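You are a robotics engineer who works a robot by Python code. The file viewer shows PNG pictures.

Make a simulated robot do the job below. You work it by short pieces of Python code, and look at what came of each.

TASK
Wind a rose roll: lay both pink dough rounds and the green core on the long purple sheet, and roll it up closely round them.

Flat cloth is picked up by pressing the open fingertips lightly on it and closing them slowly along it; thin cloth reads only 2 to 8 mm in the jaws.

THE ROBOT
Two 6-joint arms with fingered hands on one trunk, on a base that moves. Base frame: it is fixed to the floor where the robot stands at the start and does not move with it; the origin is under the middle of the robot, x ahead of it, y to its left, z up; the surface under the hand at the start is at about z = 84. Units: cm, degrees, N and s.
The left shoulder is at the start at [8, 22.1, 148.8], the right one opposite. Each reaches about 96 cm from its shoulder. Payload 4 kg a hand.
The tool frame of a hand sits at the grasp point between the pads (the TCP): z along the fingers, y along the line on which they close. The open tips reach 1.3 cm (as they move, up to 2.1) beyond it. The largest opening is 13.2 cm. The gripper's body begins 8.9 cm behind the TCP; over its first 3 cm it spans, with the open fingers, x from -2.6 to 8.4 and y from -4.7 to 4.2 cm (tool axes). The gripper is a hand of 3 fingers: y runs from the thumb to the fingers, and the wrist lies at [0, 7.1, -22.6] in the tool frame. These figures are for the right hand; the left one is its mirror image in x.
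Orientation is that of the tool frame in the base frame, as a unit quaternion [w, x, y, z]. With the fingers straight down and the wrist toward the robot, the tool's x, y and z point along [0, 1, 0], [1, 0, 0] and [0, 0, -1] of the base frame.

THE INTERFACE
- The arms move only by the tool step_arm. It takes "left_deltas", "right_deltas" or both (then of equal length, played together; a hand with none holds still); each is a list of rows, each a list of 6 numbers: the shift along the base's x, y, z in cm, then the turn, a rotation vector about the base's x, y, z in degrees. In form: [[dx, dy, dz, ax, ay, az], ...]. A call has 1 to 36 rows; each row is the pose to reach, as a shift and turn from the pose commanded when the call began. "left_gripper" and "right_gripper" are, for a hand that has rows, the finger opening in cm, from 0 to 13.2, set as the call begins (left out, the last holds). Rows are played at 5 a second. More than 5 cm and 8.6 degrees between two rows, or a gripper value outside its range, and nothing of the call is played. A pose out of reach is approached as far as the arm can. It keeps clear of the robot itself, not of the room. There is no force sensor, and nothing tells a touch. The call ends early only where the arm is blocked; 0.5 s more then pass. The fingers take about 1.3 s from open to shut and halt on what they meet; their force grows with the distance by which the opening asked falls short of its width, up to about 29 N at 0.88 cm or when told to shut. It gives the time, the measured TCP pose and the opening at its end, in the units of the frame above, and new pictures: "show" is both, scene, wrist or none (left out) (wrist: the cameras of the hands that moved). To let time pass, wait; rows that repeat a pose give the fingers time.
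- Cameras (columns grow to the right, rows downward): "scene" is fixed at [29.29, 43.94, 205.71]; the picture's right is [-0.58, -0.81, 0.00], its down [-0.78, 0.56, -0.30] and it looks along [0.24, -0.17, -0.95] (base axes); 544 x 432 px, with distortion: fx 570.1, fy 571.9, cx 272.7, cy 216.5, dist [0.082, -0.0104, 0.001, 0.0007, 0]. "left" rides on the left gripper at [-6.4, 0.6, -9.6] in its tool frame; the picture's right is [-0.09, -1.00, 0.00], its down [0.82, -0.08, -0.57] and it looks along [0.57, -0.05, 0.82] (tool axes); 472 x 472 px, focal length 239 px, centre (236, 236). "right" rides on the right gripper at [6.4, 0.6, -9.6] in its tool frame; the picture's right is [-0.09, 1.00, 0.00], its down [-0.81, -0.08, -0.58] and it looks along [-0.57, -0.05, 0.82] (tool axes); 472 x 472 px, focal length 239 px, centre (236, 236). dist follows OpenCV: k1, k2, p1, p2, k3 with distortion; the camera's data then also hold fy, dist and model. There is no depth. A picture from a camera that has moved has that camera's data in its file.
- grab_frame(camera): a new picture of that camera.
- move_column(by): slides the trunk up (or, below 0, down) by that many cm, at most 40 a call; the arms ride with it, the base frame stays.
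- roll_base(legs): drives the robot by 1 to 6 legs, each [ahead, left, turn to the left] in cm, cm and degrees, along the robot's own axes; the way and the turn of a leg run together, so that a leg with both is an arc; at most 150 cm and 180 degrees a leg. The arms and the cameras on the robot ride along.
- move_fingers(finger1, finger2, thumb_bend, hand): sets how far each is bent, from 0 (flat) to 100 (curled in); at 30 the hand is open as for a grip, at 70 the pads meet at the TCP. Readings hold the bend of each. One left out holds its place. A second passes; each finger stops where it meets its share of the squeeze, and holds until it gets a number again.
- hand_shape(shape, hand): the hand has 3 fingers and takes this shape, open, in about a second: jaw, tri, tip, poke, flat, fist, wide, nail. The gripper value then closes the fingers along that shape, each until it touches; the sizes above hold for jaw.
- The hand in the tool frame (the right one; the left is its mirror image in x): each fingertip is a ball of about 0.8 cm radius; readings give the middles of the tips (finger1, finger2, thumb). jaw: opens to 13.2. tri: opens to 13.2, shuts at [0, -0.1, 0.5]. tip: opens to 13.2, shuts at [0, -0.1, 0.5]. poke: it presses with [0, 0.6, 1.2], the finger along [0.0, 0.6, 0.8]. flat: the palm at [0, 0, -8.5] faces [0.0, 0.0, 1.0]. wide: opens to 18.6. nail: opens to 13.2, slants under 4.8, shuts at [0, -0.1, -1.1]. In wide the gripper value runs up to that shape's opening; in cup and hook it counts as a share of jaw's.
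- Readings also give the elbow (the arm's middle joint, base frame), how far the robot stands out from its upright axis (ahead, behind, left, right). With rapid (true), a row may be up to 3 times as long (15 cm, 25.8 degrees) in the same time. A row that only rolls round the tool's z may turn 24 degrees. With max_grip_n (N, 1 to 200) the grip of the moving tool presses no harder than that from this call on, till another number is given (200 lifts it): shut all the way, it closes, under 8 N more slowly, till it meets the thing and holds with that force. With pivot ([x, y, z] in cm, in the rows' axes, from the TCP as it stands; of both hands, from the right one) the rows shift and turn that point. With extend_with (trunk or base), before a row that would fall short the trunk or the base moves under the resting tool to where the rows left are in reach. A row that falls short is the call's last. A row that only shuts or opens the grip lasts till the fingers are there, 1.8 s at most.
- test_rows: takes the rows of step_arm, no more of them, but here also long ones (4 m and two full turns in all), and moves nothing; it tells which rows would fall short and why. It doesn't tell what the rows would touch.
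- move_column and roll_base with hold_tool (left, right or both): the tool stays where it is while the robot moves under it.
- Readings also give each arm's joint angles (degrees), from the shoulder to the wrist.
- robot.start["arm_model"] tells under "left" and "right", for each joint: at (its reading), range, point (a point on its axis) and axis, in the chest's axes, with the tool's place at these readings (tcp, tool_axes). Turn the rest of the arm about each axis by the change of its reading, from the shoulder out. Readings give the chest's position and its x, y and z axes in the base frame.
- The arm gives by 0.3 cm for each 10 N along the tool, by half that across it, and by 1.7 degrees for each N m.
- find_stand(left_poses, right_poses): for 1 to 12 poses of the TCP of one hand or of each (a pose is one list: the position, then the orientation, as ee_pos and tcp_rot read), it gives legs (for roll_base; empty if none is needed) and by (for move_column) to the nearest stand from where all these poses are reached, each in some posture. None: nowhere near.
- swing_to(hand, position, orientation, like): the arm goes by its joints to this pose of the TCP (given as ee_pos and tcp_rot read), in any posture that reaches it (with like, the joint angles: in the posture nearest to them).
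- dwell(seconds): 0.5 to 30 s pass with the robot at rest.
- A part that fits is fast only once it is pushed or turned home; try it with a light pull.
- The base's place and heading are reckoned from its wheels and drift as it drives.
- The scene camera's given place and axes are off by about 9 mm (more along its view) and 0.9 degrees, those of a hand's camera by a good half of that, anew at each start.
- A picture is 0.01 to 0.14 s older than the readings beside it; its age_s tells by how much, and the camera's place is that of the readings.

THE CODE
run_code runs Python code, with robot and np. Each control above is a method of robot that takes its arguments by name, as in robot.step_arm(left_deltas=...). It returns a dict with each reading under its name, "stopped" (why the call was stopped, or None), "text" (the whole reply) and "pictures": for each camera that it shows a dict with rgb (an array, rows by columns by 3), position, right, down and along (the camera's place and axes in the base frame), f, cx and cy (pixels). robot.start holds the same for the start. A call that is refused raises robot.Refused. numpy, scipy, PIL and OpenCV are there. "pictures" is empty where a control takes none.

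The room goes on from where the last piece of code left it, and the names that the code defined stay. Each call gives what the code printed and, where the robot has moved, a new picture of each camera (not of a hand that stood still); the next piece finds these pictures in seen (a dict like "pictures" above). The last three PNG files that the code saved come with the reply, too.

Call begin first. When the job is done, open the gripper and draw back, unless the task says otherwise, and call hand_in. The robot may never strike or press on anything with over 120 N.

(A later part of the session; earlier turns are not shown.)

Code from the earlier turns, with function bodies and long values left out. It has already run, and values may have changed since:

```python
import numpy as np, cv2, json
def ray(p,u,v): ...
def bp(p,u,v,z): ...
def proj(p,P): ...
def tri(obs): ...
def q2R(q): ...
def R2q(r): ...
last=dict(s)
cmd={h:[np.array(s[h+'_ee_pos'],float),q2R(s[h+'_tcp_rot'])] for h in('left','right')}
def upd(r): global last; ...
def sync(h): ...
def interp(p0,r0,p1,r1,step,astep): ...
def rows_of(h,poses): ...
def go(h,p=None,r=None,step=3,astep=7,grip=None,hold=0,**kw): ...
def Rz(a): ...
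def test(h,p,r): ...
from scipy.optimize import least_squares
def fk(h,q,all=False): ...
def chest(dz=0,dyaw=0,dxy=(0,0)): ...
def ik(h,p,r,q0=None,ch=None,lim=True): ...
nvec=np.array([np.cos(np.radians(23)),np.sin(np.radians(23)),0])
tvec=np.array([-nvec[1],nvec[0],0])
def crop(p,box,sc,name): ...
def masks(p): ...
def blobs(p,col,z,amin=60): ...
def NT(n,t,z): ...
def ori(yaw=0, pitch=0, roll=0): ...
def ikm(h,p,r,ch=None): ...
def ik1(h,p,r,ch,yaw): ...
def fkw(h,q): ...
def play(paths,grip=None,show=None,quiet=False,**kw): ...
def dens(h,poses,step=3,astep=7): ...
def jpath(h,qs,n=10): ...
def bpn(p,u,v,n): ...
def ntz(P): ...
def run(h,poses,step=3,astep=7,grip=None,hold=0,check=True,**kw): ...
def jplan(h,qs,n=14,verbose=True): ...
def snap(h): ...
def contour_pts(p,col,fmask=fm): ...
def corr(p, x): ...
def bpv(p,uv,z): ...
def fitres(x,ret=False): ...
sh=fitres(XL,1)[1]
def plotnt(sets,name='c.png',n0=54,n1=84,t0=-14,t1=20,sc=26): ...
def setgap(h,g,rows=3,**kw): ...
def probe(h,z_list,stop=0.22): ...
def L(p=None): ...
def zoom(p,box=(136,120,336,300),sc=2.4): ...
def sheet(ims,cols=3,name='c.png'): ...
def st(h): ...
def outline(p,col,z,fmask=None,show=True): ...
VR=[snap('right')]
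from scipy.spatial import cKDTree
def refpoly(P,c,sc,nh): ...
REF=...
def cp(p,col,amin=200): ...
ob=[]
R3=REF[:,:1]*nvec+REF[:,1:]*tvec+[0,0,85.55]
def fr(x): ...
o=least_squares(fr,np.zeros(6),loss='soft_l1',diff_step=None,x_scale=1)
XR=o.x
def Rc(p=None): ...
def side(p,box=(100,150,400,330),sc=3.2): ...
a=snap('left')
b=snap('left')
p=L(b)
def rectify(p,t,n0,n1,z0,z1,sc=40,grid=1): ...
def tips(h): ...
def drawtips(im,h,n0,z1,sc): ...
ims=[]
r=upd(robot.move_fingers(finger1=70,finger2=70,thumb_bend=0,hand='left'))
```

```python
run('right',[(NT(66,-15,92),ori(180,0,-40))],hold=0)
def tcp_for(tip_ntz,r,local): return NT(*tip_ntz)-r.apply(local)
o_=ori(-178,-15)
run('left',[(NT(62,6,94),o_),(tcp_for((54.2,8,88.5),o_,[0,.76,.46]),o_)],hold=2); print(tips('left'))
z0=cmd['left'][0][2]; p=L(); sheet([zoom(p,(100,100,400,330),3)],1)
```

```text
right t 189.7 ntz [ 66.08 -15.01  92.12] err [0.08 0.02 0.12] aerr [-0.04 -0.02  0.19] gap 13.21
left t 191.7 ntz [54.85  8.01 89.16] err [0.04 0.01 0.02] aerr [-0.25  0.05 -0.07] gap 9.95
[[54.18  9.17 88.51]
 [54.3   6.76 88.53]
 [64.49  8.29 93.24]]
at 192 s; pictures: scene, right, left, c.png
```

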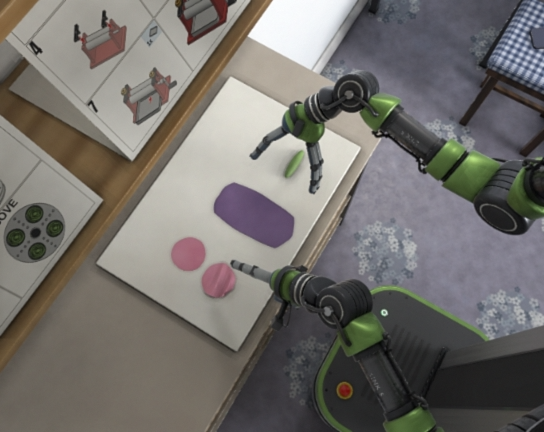

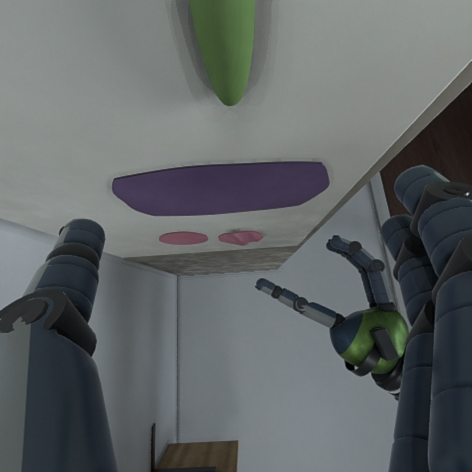

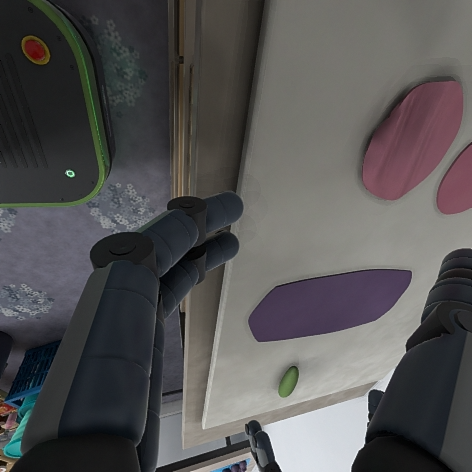

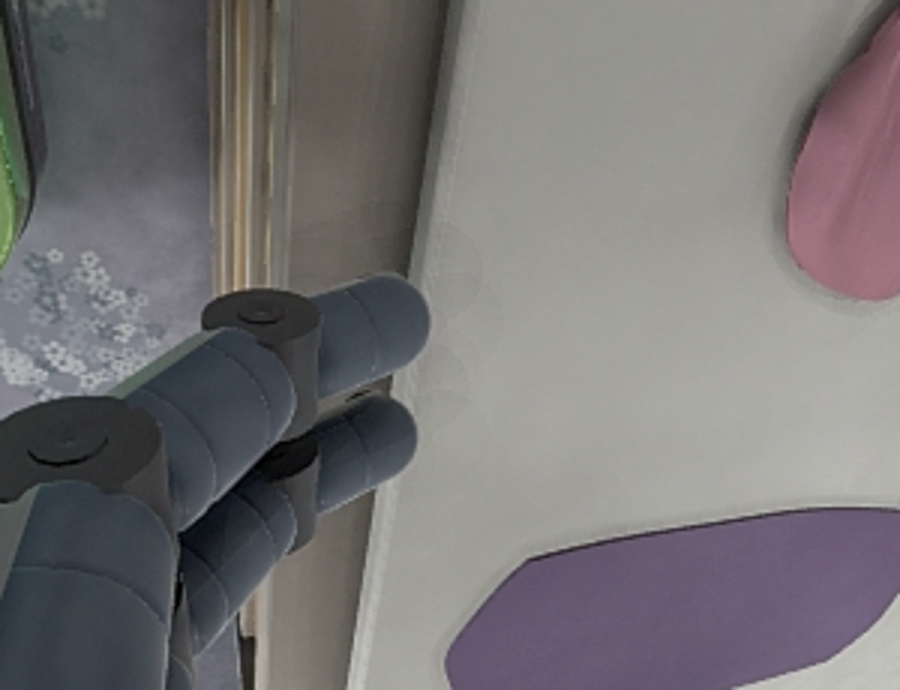

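```python
print(ntz(bpv(p,[[100+462/3,100],[100+428/3,100+265/3],[100+362/3,100+680/3],[206,427]],85.5)))
probe('left',z0-np.array([1.5,2.0,2.4,2.7,2.9,3.1,3.3,3.5,3.7,3.9,4.1,4.3]),stop=0.15); print(tips('left'))
```

```text
[[ 55.63  13.76  85.5 ]
 [ 55.7    9.11  85.5 ]
 [ 55.47  -4.79  85.5 ]
 [ 55.26 -30.98  85.5 ]]
z 87.64 meas 87.74 e 0.10 tipz [ 0.46  0.46 -1.47] tipy [  0.78   0.74 -10.36] aerr [-0.13  0.24 -0.04]
z 87.14 meas 87.13 e -0.01 tipz [ 0.46  0.46 -1.47] tipy [  0.78   0.74 -10.36] aerr [-0.13  0.24 -0.04]
z 86.74 meas 86.76 e 0.02 tipz [ 0.46  0.46 -1.47] tipy [  0.78   0.74 -10.36] aerr [-0.25  0.05 -0.07]
z 86.44 meas 86.40 e -0.04 tipz [ 0.46  0.46 -1.47] tipy [  0.78   0.74 -10.36] aerr [-0.13  0.24 -0.04]
z 86.24 meas 86.19 e -0.05 tipz [ 0.46  0.46 -1.47] tipy [  0.78   0.74 -10.36] aerr [-0.13  0.24 -0.04]
z 86.04 meas 86.03 e -0.01 tipz [ 0.46  0.46 -1.47] tipy [  0.78   0.74 -10.36] aerr [-0.13  0.24 -0.04]
z 85.84 meas 85.76 e -0.08 tipz [ 0.46  0.46 -1.47] tipy [  0.78   0.74 -10.36] aerr [-0.13  0.24 -0.04]
z 85.64 meas 85.61 e -0.03 tipz [ 0.46  0.46 -1.47] tipy [  0.78   0.74 -10.36] aerr [-0.13  0.24 -0.04]
z 85.44 meas 85.55 e 0.11 tipz [ 0.52  0.42 -1.47] tipy [  0.72   0.71 -10.36] aerr [-0.25  0.05 -0.07]
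z 85.24 meas 85.56 e 0.32 tipz [ 0.47  0.48 -1.47] tipy [  0.78   0.84 -10.36] aerr [-0.09  0.08 -0.05]
[[54.42  9.42 84.9 ]
 [54.45  6.93 84.88]
 [64.73  8.43 89.64]]
at 200 s; pictures: scene, left
```

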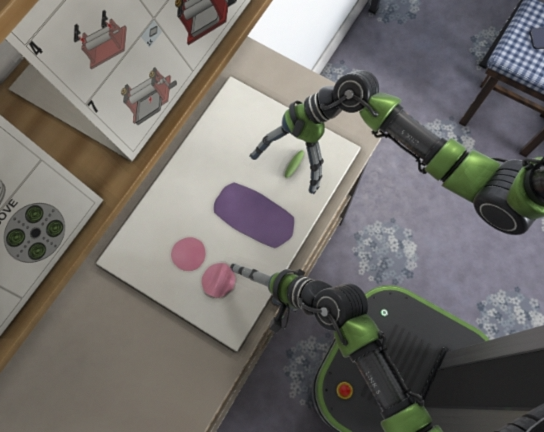

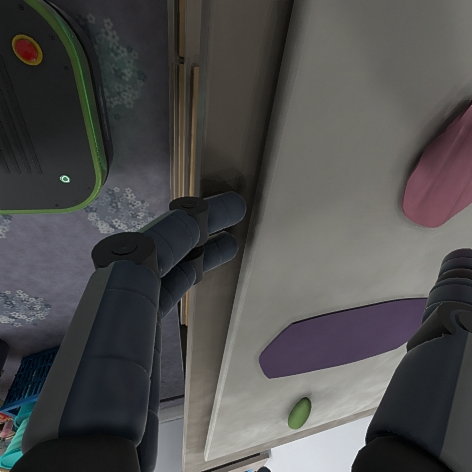

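```python
go('left',cmd['left'][0]+[0,0,5],hold=0,quiet=True)
run('left',[(NT(64,10,94),ori(-177))],hold=2,grip=8)
p=L(); o1=outline(p,'pink',85.6)
def topview(p,z,n0,n1,t0,t1,sc=40):
    # picture: n to the right, t upward
    N,T=np.meshgrid(np.arange(n0,n1,1/sc),np.arange(t1,t0,-1/sc))
    P=N[...,None]*nvec+T[...,None]*tvec+np.array([0,0,z])
    uv=proj(p,P.reshape(-1,3)).reshape(N.shape+(2,)).astype(np.float32)
    im=cv2.remap(p['rgb'],uv[...,0],uv[...,1],cv2.INTER_CUBIC)
    im=np.clip(255*(im/255.)**0.75*1.15,0,255).astype(np.uint8)
    for n in np.arange(np.ceil(n0),n1):
        for t in np.arange(np.ceil(t0),t1): cv2.circle(im,(int((n-n0)*sc),int((t1-t)*sc)),1,(255,255,0),-1)
        if round(n)%2==0: cv2.putText(im,'%d'%n,(int((n-n0)*sc)-8,im.shape[0]-4),0,.4,(255,255,0))
    for t in np.arange(np.ceil(t0),t1,2): cv2.putText(im,'%d'%t,(0,int((t1-t)*sc)+4),0,.4,(255,255,0))
    return im
sheet([topview(p,85.7,52,74,5,19,42)],1)
```

```text
left t 202.9 ntz [64.2  10.17 94.02] err [0.12 0.24 0.02] aerr [-0.06 -0.1  -0.17] gap 8.18
pink min [71.99  6.73] max [79.4  14.17] mid [75.7  10.45]
pink min [63.48  8.28] max [70.52 15.89] mid [67.   12.08]
at 203 s; pictures: scene, left, c.png
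```

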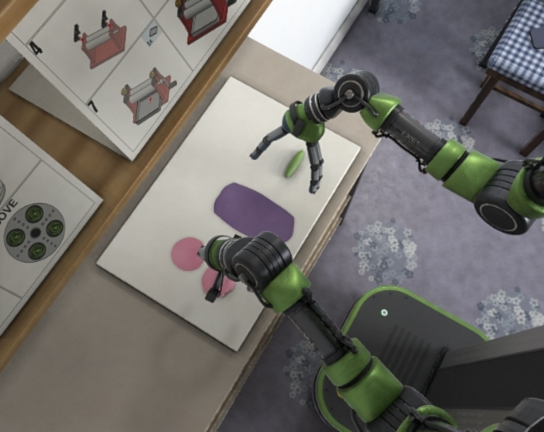

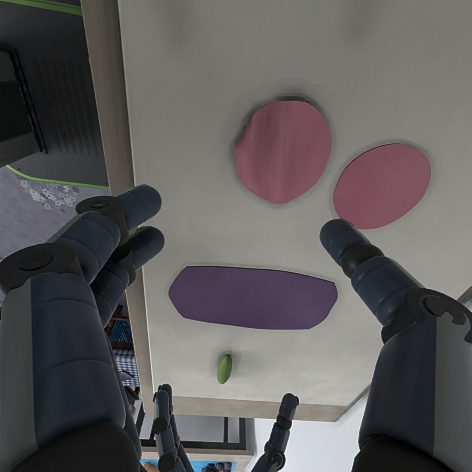

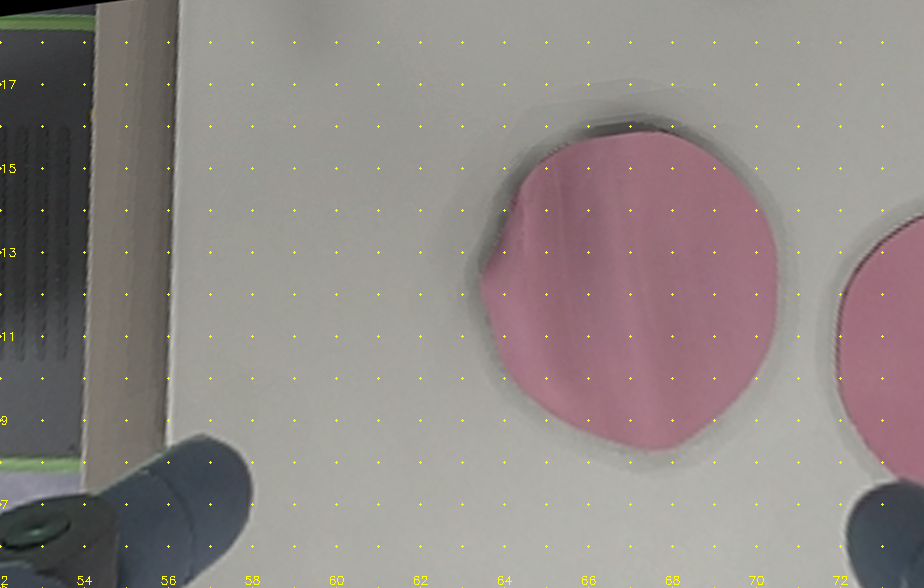

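```python
o_=ori(-177,-12); FL=np.array([0,2.35,.5])
run('left',[(tcp_for((67.4,12.1,88.5),o_,FL),o_)],grip=3,hold=3)
go('left',tcp_for((67.4,12.1,86.55),o_,FL),step=0.4,hold=2); print(tips('left'))
ims=[zoom(snap('left'))]
go('left',tcp_for((64.4,12.1,86.55),o_,FL),step=0.4,hold=2); print(tips('left'))
ims.append(zoom(snap('left'))); sheet(ims,2)
```

```text
left t 204.6 ntz [69.86 12.3  89.48] err [0.21 0.18 0.  ] aerr [ 0.32 -0.   -0.09] gap 3.03
left t 206.0 ntz [69.8  12.19 87.4 ] err [ 0.2   0.06 -0.13] aerr [ 0.32 -0.   -0.09] gap 3.03
[[67.63 13.31 86.45]
 [67.65 10.92 86.42]
 [72.19 12.31 87.52]]
left t 208.1 ntz [66.73 12.26 87.52] err [ 0.1   0.1  -0.01] aerr [ 0.32 -0.   -0.09] gap 3.03
[[64.55 13.38 86.57]
 [64.57 10.99 86.54]
 [69.11 12.37 87.64]]
at 208 s; pictures: scene, left, c.png
```

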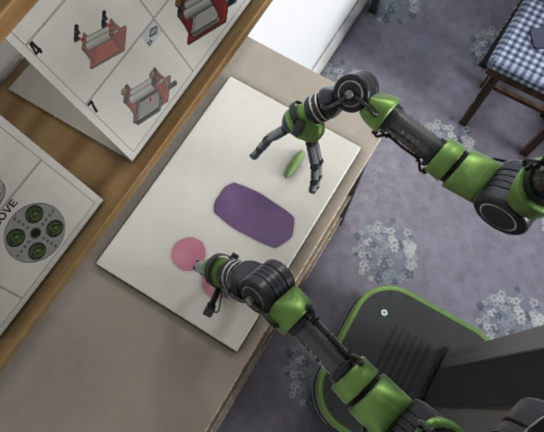

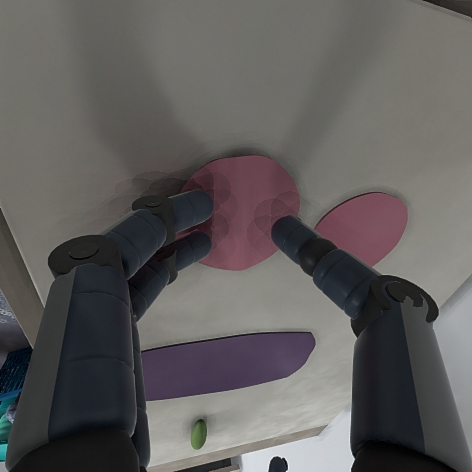

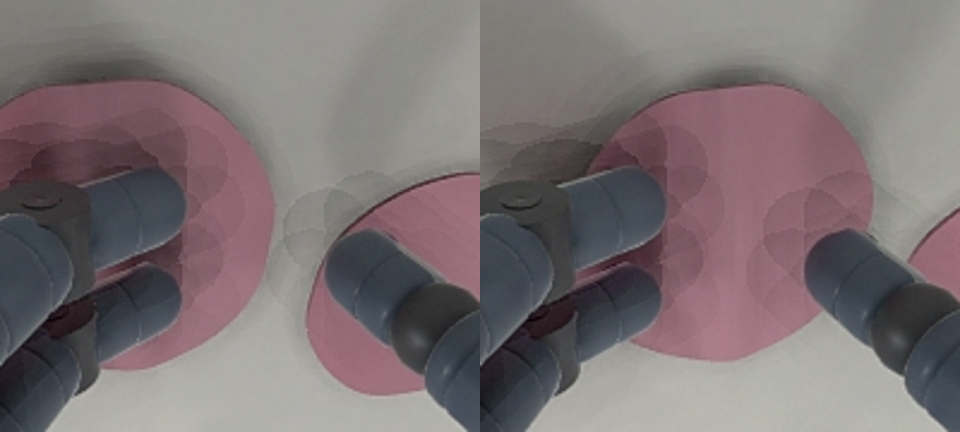

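```python
go('left',cmd['left'][0]+[0,0,1],quiet=True)
go('left',tcp_for((68.0,12.1,87.3),o_,FL),quiet=True)
zc=tcp_for((68,12.1,0),o_,FL)[2]
probe('left',zc+np.array([86.7,86.5,86.4,86.3,86.2]),stop=0.13); print(tips('left'))
ims=[zoom(snap('left'))]
go('left',cmd['left'][0]-2*nvec,step=0.3,hold=2); print(tips('left'))
ims.append(zoom(snap('left'))); sheet(ims,2)
```

```text
z 87.68 meas 87.73 e 0.05 tipz [0.49 0.49 0.39] tipy [ 2.27  2.37 -2.36] aerr [ 0.23  0.06 -0.1 ]
z 87.48 meas 87.54 e 0.06 tipz [0.49 0.49 0.39] tipy [ 2.27  2.37 -2.36] aerr [ 0.32 -0.   -0.09]
z 87.38 meas 87.41 e 0.03 tipz [0.49 0.49 0.39] tipy [ 2.27  2.37 -2.36] aerr [ 0.32 -0.   -0.09]
z 87.28 meas 87.20 e -0.08 tipz [0.49 0.49 0.39] tipy [ 2.27  2.37 -2.36] aerr [ 0.23  0.06 -0.1 ]
z 87.18 meas 87.23 e 0.05 tipz [0.49 0.49 0.39] tipy [ 2.27  2.37 -2.36] aerr [ 0.23  0.06 -0.1 ]
[[68.12 13.34 86.28]
 [68.14 10.95 86.25]
 [72.68 12.34 87.34]]
left t 215.6 ntz [68.41 12.24 87.29] err [0.19 0.11 0.11] aerr [ 0.32 -0.   -0.09] gap 2.96
[[66.38 13.35 86.36]
 [66.26 10.97 86.31]
 [70.8  12.35 87.41]]
at 216 s; pictures: scene, left, c.png
```

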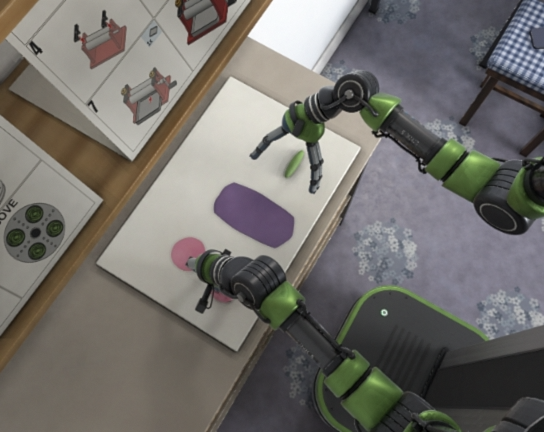

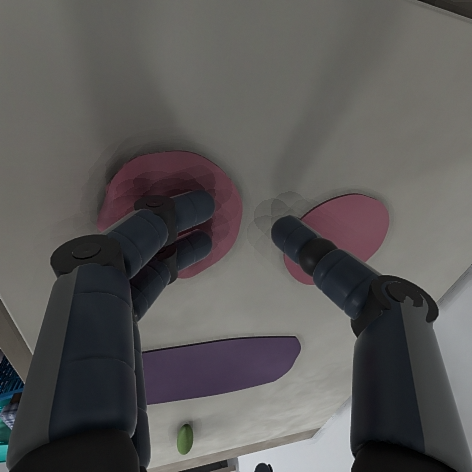

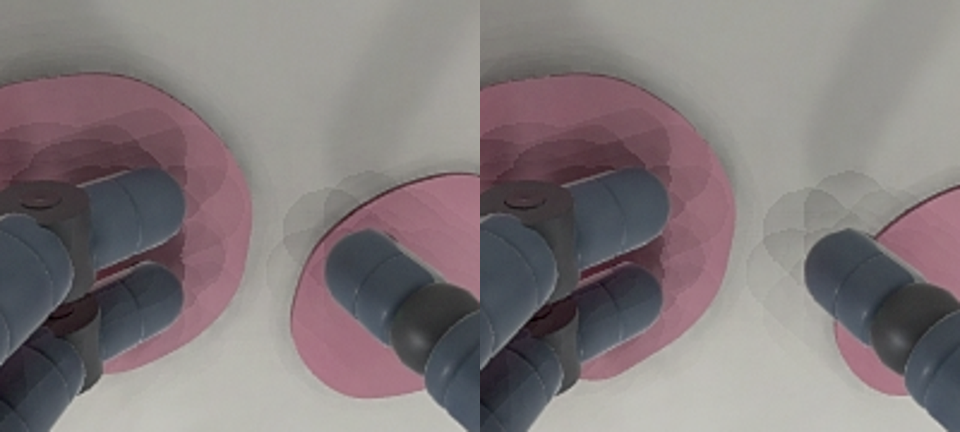

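```python
go('left',cmd['left'][0]-7.8*nvec,step=0.4,hold=2); print(tips('left'))
go('left',cmd['left'][0]+[0,0,1.5],step=0.5,quiet=True)
run('left',[(NT(57,10,92),ori(-177))],hold=2,grip=6)
p=L(); o1=outline(p,'pink',85.5)
sheet([topview(p,85.5,48,66,5,19,42)],1)
```

```text
left t 220.3 ntz [60.63 12.17 87.25] err [0.24 0.05 0.07] aerr [ 0.32 -0.   -0.09] gap 2.93
[[58.5  13.27 86.28]
 [58.68 10.83 86.26]
 [63.02 12.28 87.37]]
left t 222.4 ntz [56.98  9.81 91.95] err [ 0.06 -0.18 -0.05] aerr [ 0.04 -0.16 -0.17] gap 5.97
pink min [71.95  6.61] max [77.11 12.84] mid [74.53  9.72]
pink min [53.56  8.24] max [60.45 15.92] mid [57.01 12.08]
at 222 s; pictures: scene, left, c.png
```

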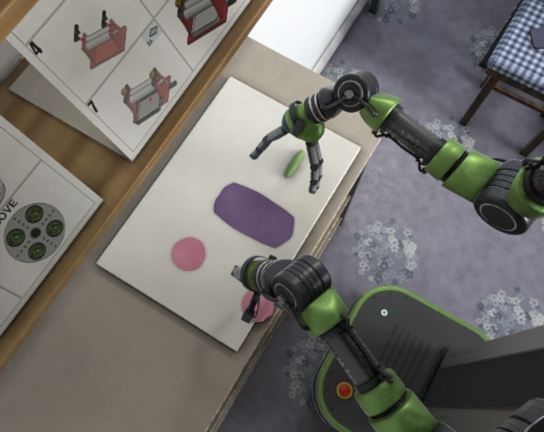

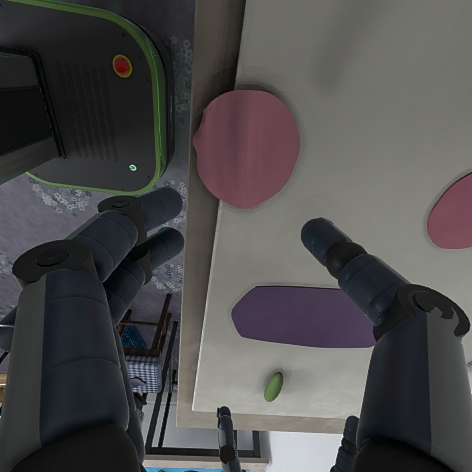

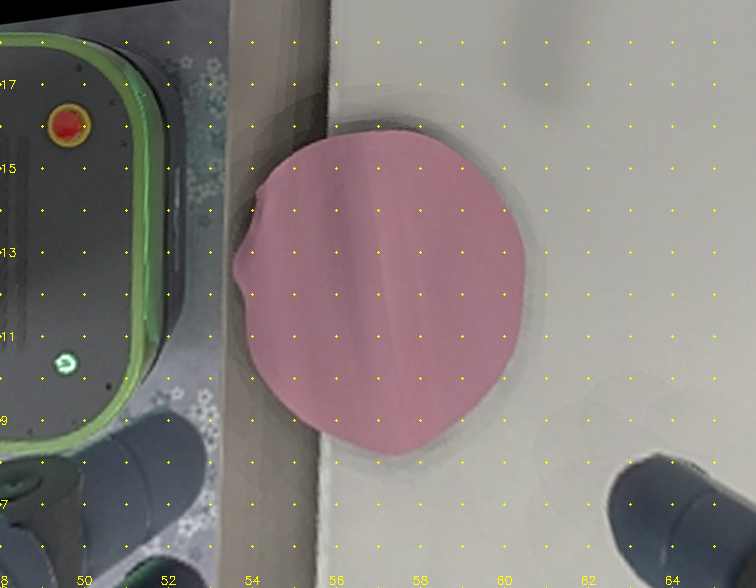

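```python
def fing(h,f=None,th=None):
    a={}
    if f is not None: a.update(finger1=float(f),finger2=float(f))
    if th is not None: a['thumb_bend']=float(th)
    r=upd(robot.move_fingers(hand=h,**a)); print(h,r[h+'_bend'],r[h+'_fingertips'],r[h+'_finger_gap']); return r
o_=ori(-175,-38); FL=np.array([0,.78,.46])
print([np.round(q).astype(int).tolist() for q in ikm('left',tcp_for((52,12.1,85.2),o_,FL),o_)])
fing('left',70,48)
run('left',[(tcp_for((52,12.1,89),o_,FL),o_)],hold=2); print(tips('left'),last['left_joint angles'],last['left_elbow'])
run('left',[(tcp_for((52,12.1,85.15),o_,FL),o_)],step=1,hold=2); print(tips('left'))
sheet([zoom(L(),(136,100,376,320),3),side(Rc(),(20,140,260,300),3)],2)
```

```text
[[-41, -28, 0, 99, -91, -45, -76], [-41, -28, 0, 99, 89, 45, 104]]
left [70.0, 70.0, 48.0] [[-1.14, 0.87, 0.49], [1.18, 0.74, 0.42], [0.0, -4.48, 0.39]] 3.96
left t 225.4 ntz [52.53 12.2  89.77] err [ 0.16  0.15 -0.07] aerr [-0.04  0.33 -0.2 ] gap 3.91
[[52.07 13.36 88.99]
 [52.31 11.   88.98]
 [56.31 12.52 92.2 ]] [-41.4, -30.2, 0.0, 107.8, -85.0, -45.3, -84.6] [-4.52, 33.19, 114.51]
left t 227.4 ntz [52.5  12.24 86.03] err [0.11 0.17 0.04] aerr [-0.04  0.33 -0.2 ] gap 3.91
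[[52.03 13.4  85.25]
 [52.27 11.04 85.24]
 [56.27 12.55 88.46]]
at 227 s; pictures: scene, left, c.png
```

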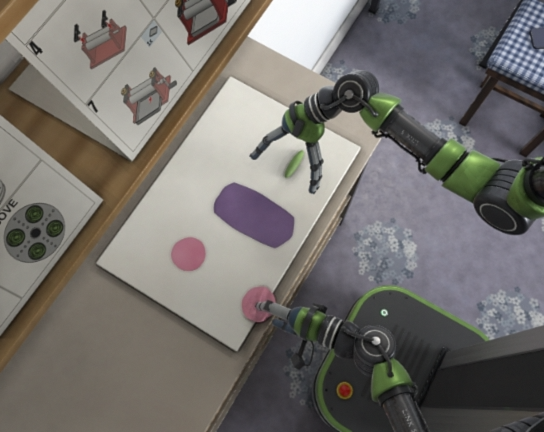

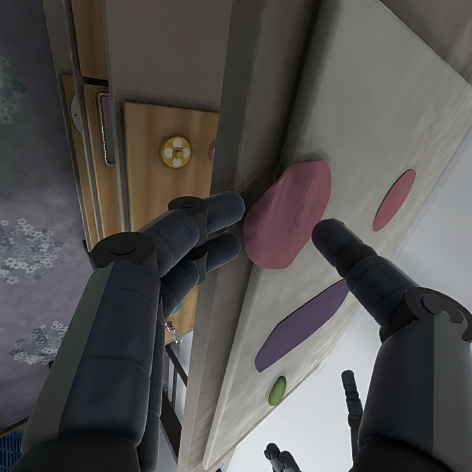

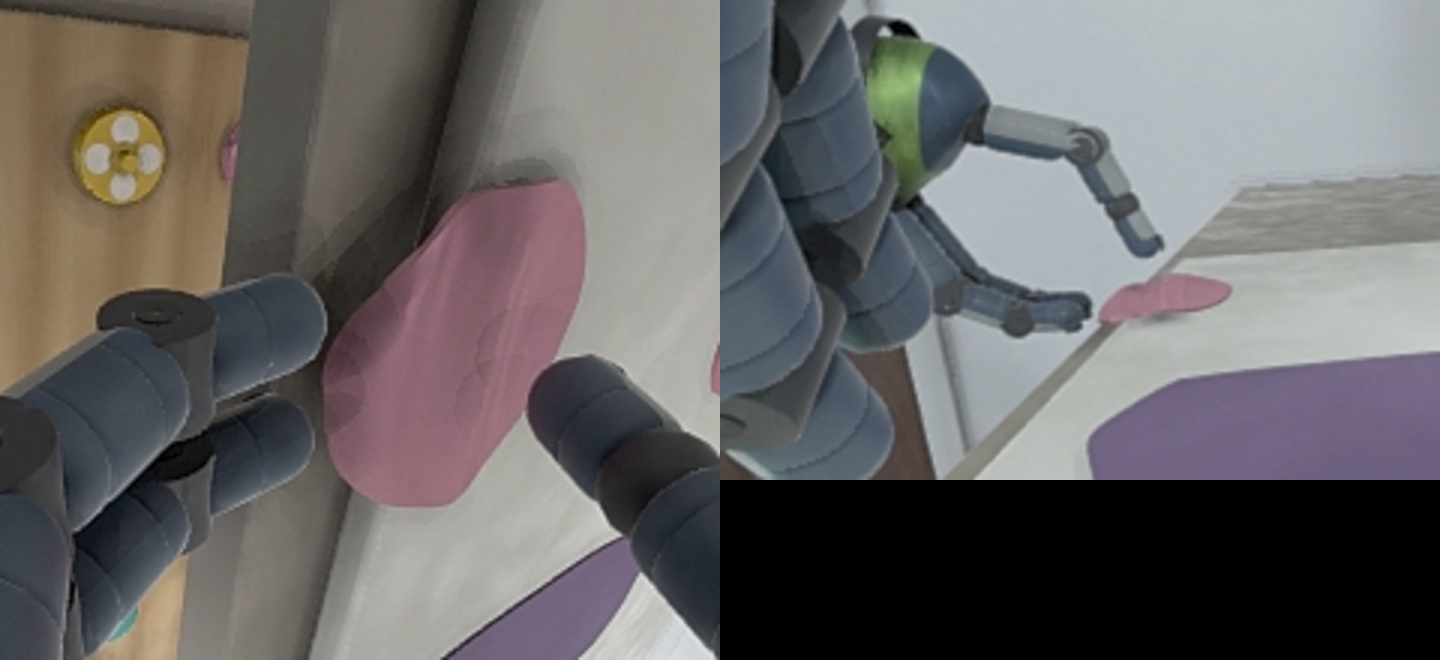

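```python
def both(lbox=(166,130,336,300),rbox=(70,200,200,280),ls=3,rs=6):
    return [zoom(L(),lbox,ls),side(Rc(),rbox,rs)]
ims=[]
for n,z in[(52.0,84.95),(53.0,84.95)]:
    go('left',tcp_for((n,12.1,z),o_,FL),step=0.3,hold=2); print(tips('left')[:2]); ims+=both()
sheet(ims,2)
```

```text
left t 228.1 ntz [52.47 12.09 85.88] err [0.15 0.02 0.09] aerr [-0.04  0.33 -0.2 ] gap 3.91
[[52.01 13.24 85.1 ]
 [52.25 10.89 85.09]]
left t 229.4 ntz [53.49 12.32 85.82] err [0.07 0.24 0.03] aerr [-0.04  0.33 -0.2 ] gap 3.91
[[53.02 13.48 85.04]
 [53.26 11.12 85.03]]
at 229 s; pictures: scene, left, c.png
```

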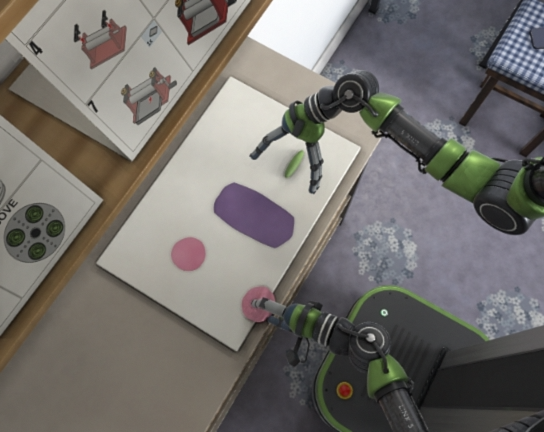

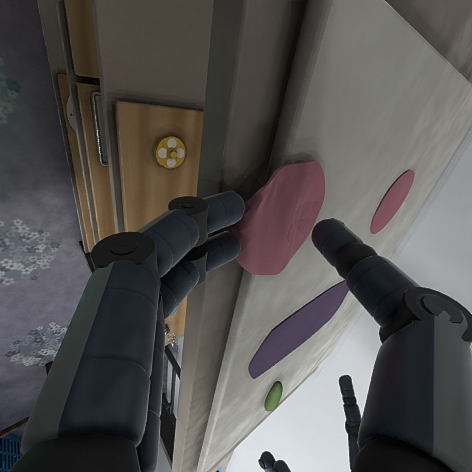

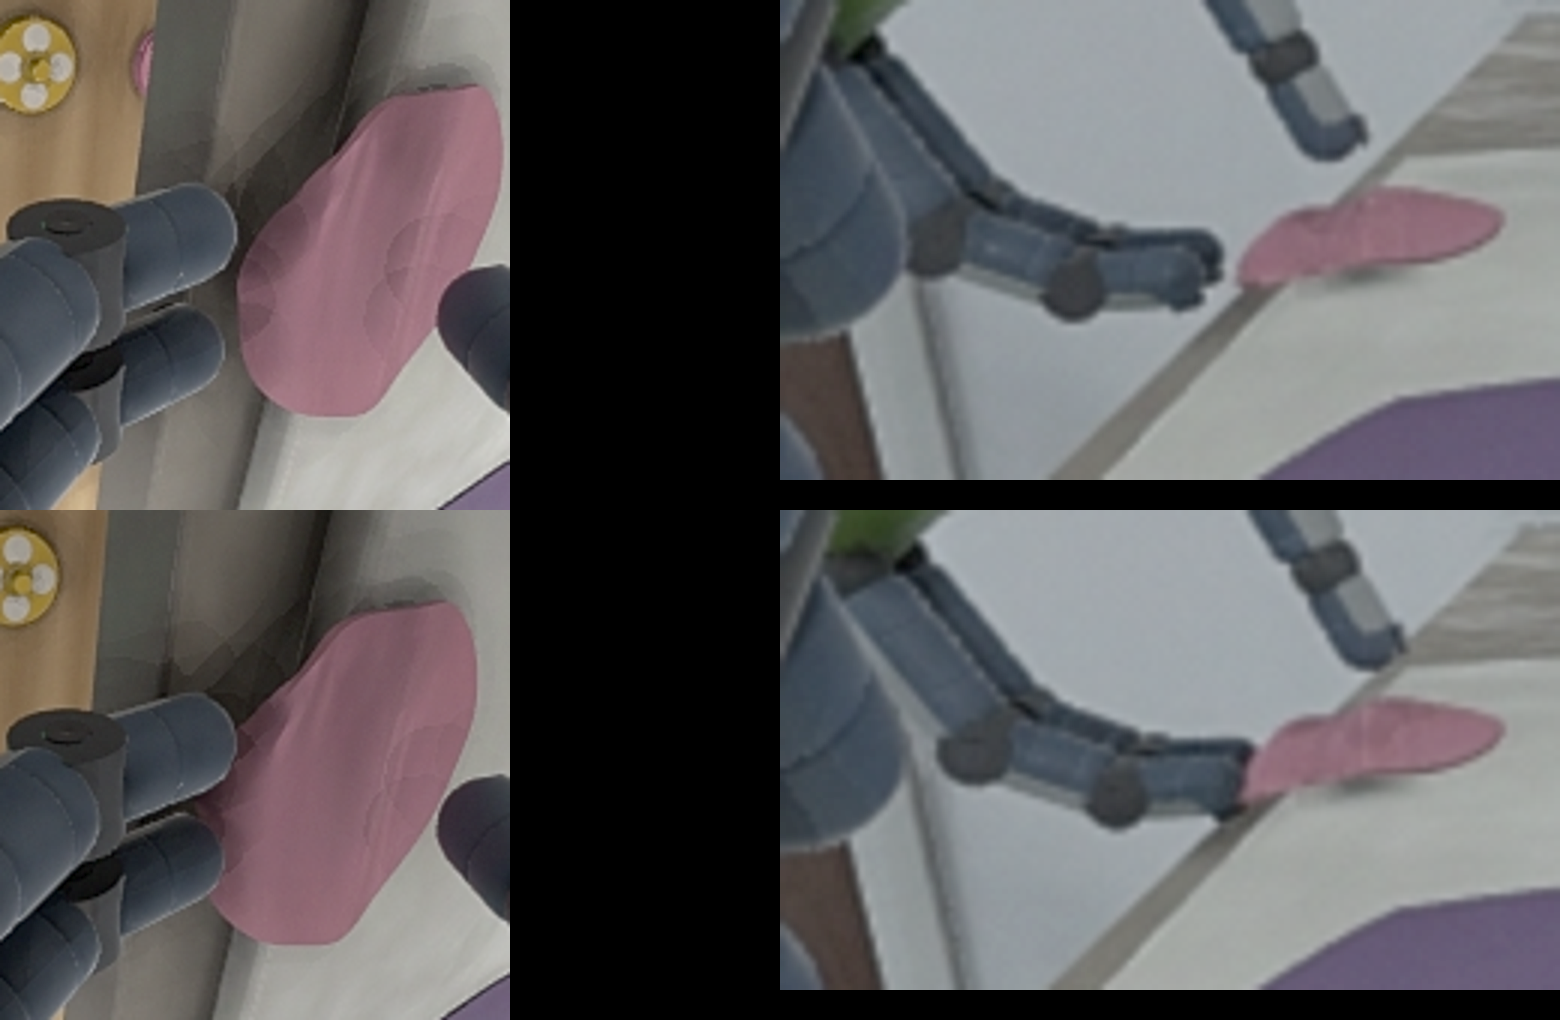

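```python
go('left',tcp_for((52.0,12.1,85.0),o_,FL),step=0.5,quiet=True)
go('left',tcp_for((52.0,12.1,87.5),o_,FL),step=1,quiet=True)
o_=ori(-175,-19); TH=np.array([0,-.9,.4])
go('left',tcp_for((56.7,12.2,89),o_,TH),o_,quiet=True)
fing('left',53,70)
ims=[]
for z in(87.2,86.6):
    go('left',tcp_for((56.7,12.2,z),o_,TH),step=0.4,hold=2); print(tips('left')); ims+=both()
sheet(ims,2)
```

```text
left [54.0, 54.0, 70.0] [[-1.14, 3.56, 0.5], [1.25, 3.45, 0.53], [0.02, -0.85, 0.4]] 3.1
left t 235.1 ntz [55.84 12.05 87.29] err [ 0.13 -0.01  0.  ] aerr [ 0.03  0.14 -0.11] gap 3.15
[[52.53 12.94 85.66]
 [52.77 10.52 85.6 ]
 [56.77 12.11 87.19]]
left t 236.0 ntz [55.77 12.26 86.76] err [-0.01  0.16  0.07] aerr [ 0.03  0.14 -0.11] gap 3.15
[[52.47 13.16 85.13]
 [52.71 10.73 85.07]
 [56.71 12.32 86.66]]
at 236 s; pictures: scene, left, c.png
```

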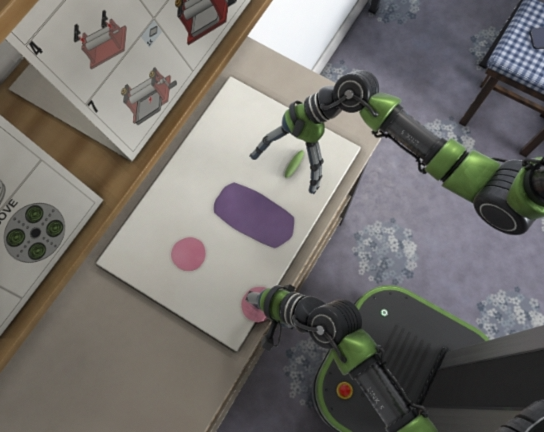

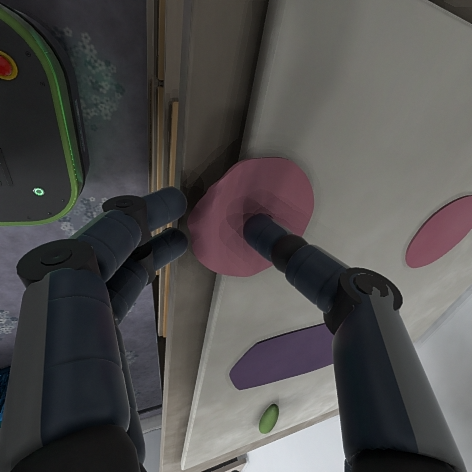

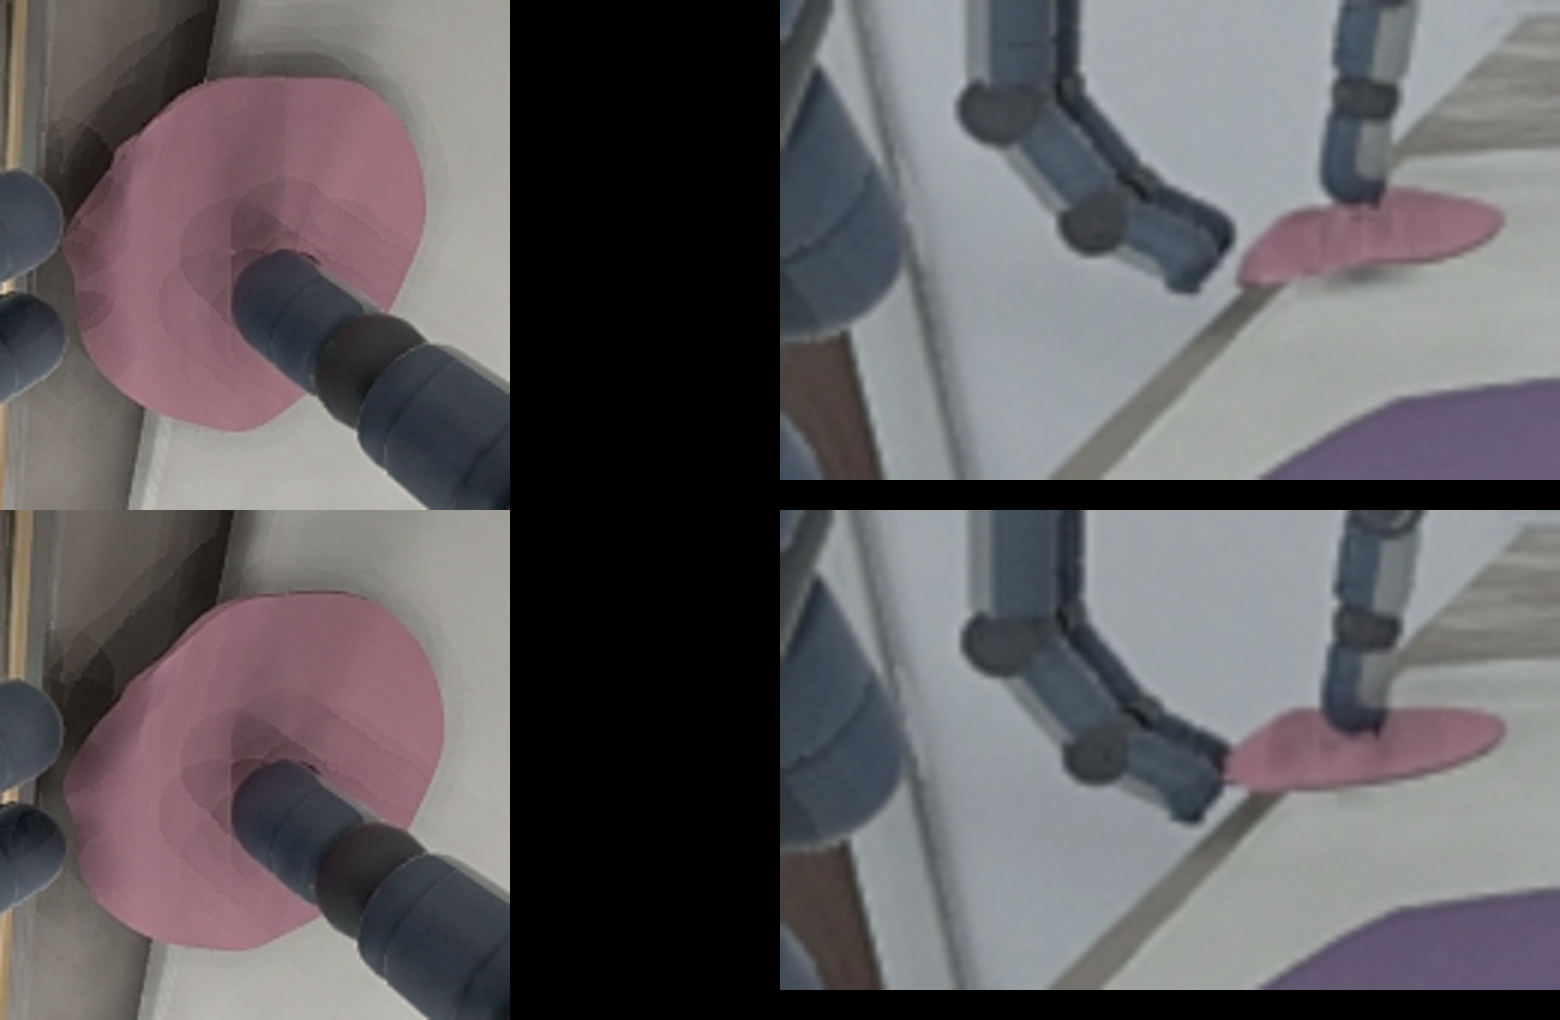

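```python
ims=[]
THP=(56.7,12.2,86.5)
for pt,b in[(-20.5,56),(-23.5,58),(-26,60),(-28.5,62)]:
    o_=ori(-175,pt); go('left',tcp_for(THP,o_,TH),o_,step=0.4,hold=1,quiet=True); fing('left',b); print(tips('left').ravel())
    if b in(58,62): ims+=both()
sheet(ims,2)
```

```text
left [56.0, 55.0, 70.0] [[-1.23, 3.19, 0.53], [1.19, 3.23, 0.56], [0.02, -0.85, 0.4]] 2.74
[52.57 13.1  84.92 52.74 10.69 84.88 56.41 12.18 86.43]
left [57.0, 55.0, 70.0] [[-1.18, 3.01, 0.46], [1.19, 3.09, 0.52], [0.02, -0.85, 0.4]] 2.6
[52.58 13.17 84.91 52.71 10.8  84.84 56.2  12.26 86.46]
left [58.0, 57.0, 70.0] [[-1.21, 2.81, 0.6], [1.17, 3.04, 0.5], [0.02, -0.85, 0.4]] 2.36
[52.58 13.21 84.67 52.54 10.82 84.66 55.92 12.27 86.37]
left [58.0, 56.0, 70.0] [[-1.22, 2.64, 0.64], [1.2, 2.95, 0.58], [0.02, -0.85, 0.4]] 2.33
[52.82 13.05 84.86 52.72 10.62 84.76 55.92 12.06 86.65]
at 243 s; pictures: scene, left, c.png
```

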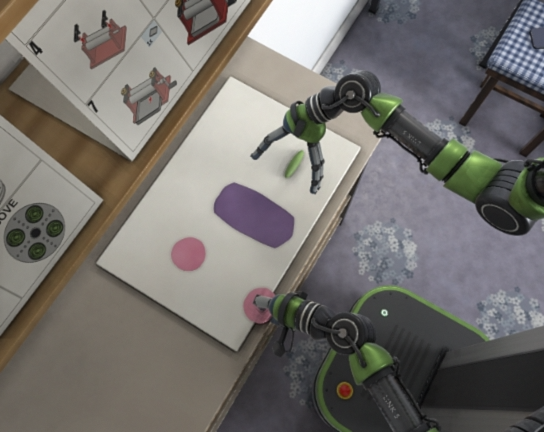

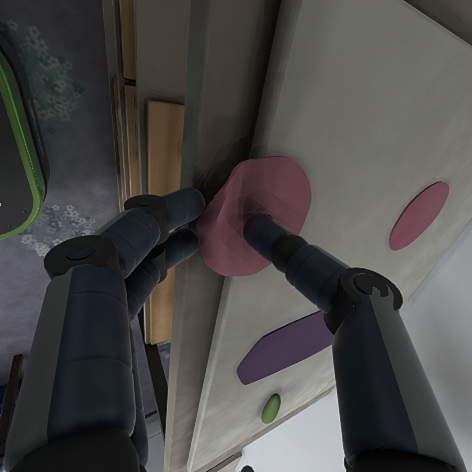

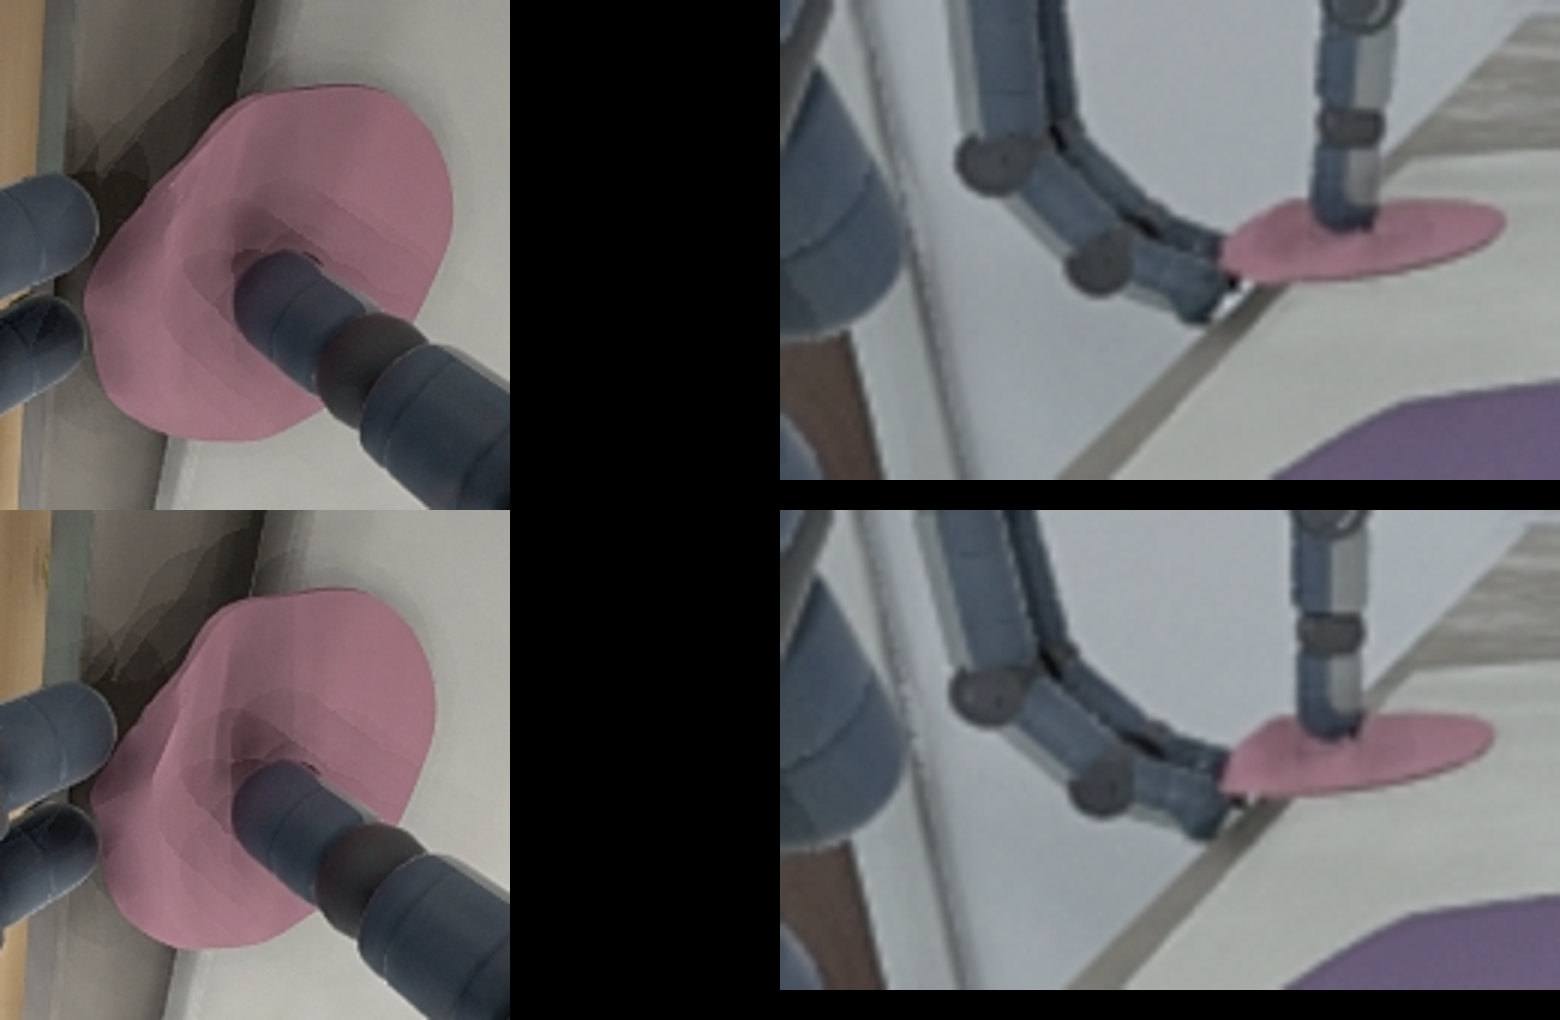

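```python
fing('left',54); st('left'); print(tips('left').ravel())
o_=ori(-175,-20); THP=(56.4,12.2,86.6); go('left',tcp_for(THP,o_,TH),o_,step=0.4,hold=2); print(tips('left').ravel())
ims=both()
fing('left',58); st('left'); print(tips('left').ravel()); ims+=both()
sheet(ims,2)
```

```text
left [54.0, 54.0, 70.0] [[-1.14, 3.34, 0.82], [1.19, 3.21, 0.79], [0.02, -0.85, 0.4]] 2.87
left ntz [55.12 12.06 86.82] cmd [55.72 12.11 86.42] gap 2.87 [[-1.14, 3.34, 0.82], [1.19, 3.21, 0.79], [0.02, -0.85, 0.4]]
[52.44 13.   84.56 52.73 10.69 84.64 56.05 12.12 86.85]
left t 246.2 ntz [55.58 12.13 86.72] err [0.14 0.07 0.05] aerr [-0.12  0.17 -0.25] gap 2.86
[52.57 13.08 85.03 52.61 10.67 85.04 56.51 12.19 86.63]
left [57.0, 57.0, 70.0] [[-1.17, 3.03, 0.42], [1.24, 3.04, 0.54], [0.02, -0.85, 0.4]] 2.52
left ntz [55.55 12.13 86.72] cmd [55.42 12.11 86.67] gap 2.52 [[-1.17, 3.03, 0.42], [1.24, 3.04, 0.54], [0.02, -0.85, 0.4]]
[52.76 13.07 85.29 52.99 10.67 85.18 56.49 12.18 86.63]
at 247 s; pictures: scene, left, c.png
```

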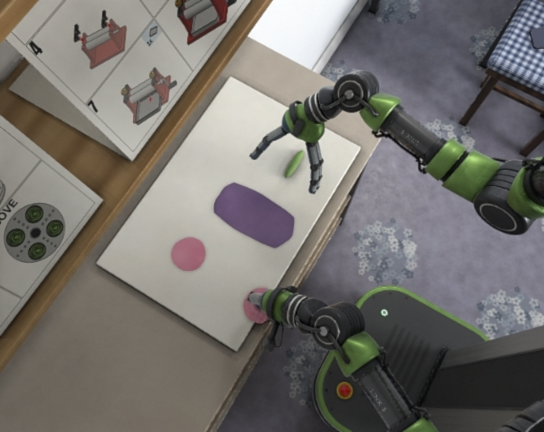

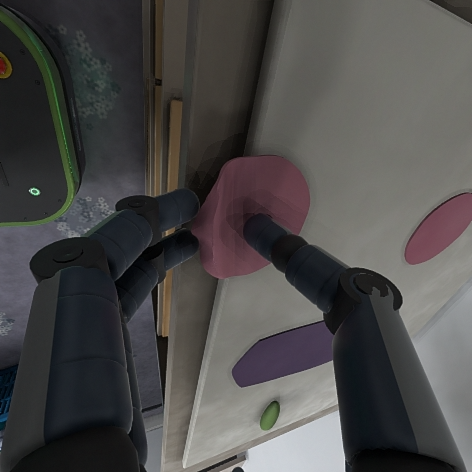

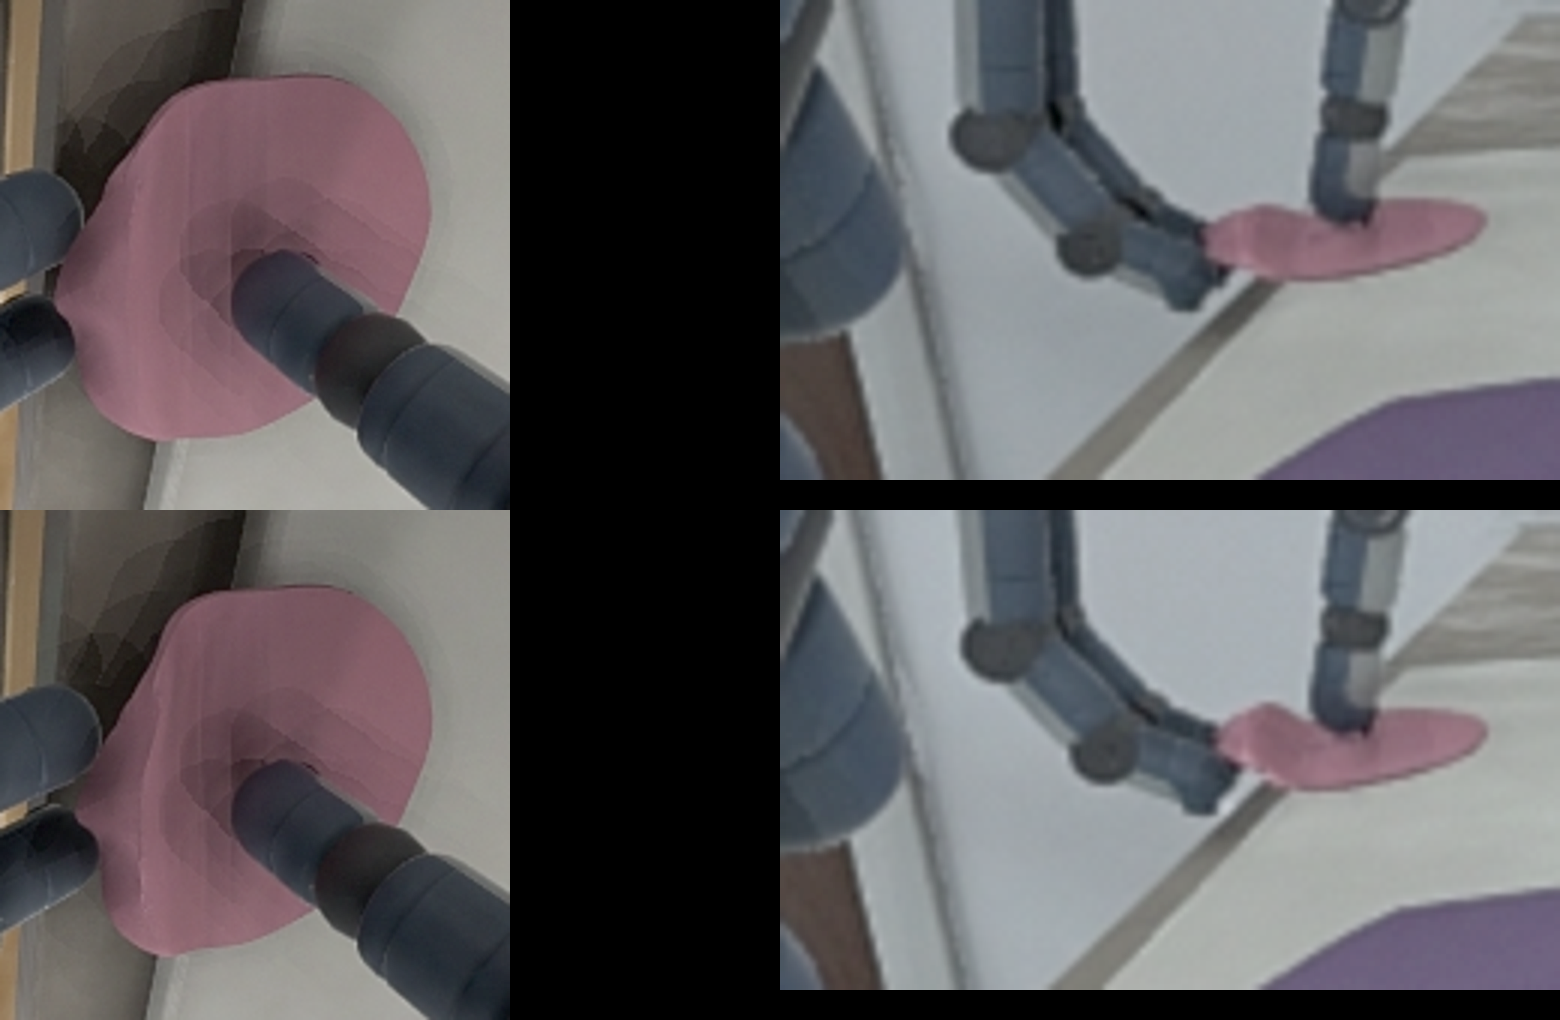

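```python
ims=[]
for pt,b in[(-22.5,61),(-27,64)]:
    o_=ori(-175,pt); go('left',tcp_for(THP,o_,TH),o_,step=0.4,hold=1,quiet=True); print(tips('left').ravel()); fing('left',b); print(tips('left').ravel())
    ims+=both()
sheet(ims,2)
```

```text
[52.82 12.89 85.13 53.07 10.49 85.02 56.49 12.01 86.62]
left [61.0, 61.0, 70.0] [[-1.23, 2.34, 0.52], [1.2, 2.27, 0.51], [0.02, -0.85, 0.4]] 1.87
[53.5  13.01 85.31 53.78 10.6  85.34 56.51 12.02 86.63]
[53.59 13.03 85.11 53.86 10.61 85.14 56.48 12.02 86.65]
left [64.0, 64.0, 70.0] [[-1.15, 1.8, 0.45], [1.21, 1.79, 0.47], [0.02, -0.85, 0.4]] 1.42
[54.03 13.02 85.38 54.25 10.67 85.36 56.47 12.06 86.61]
at 251 s; pictures: scene, left, c.png
```

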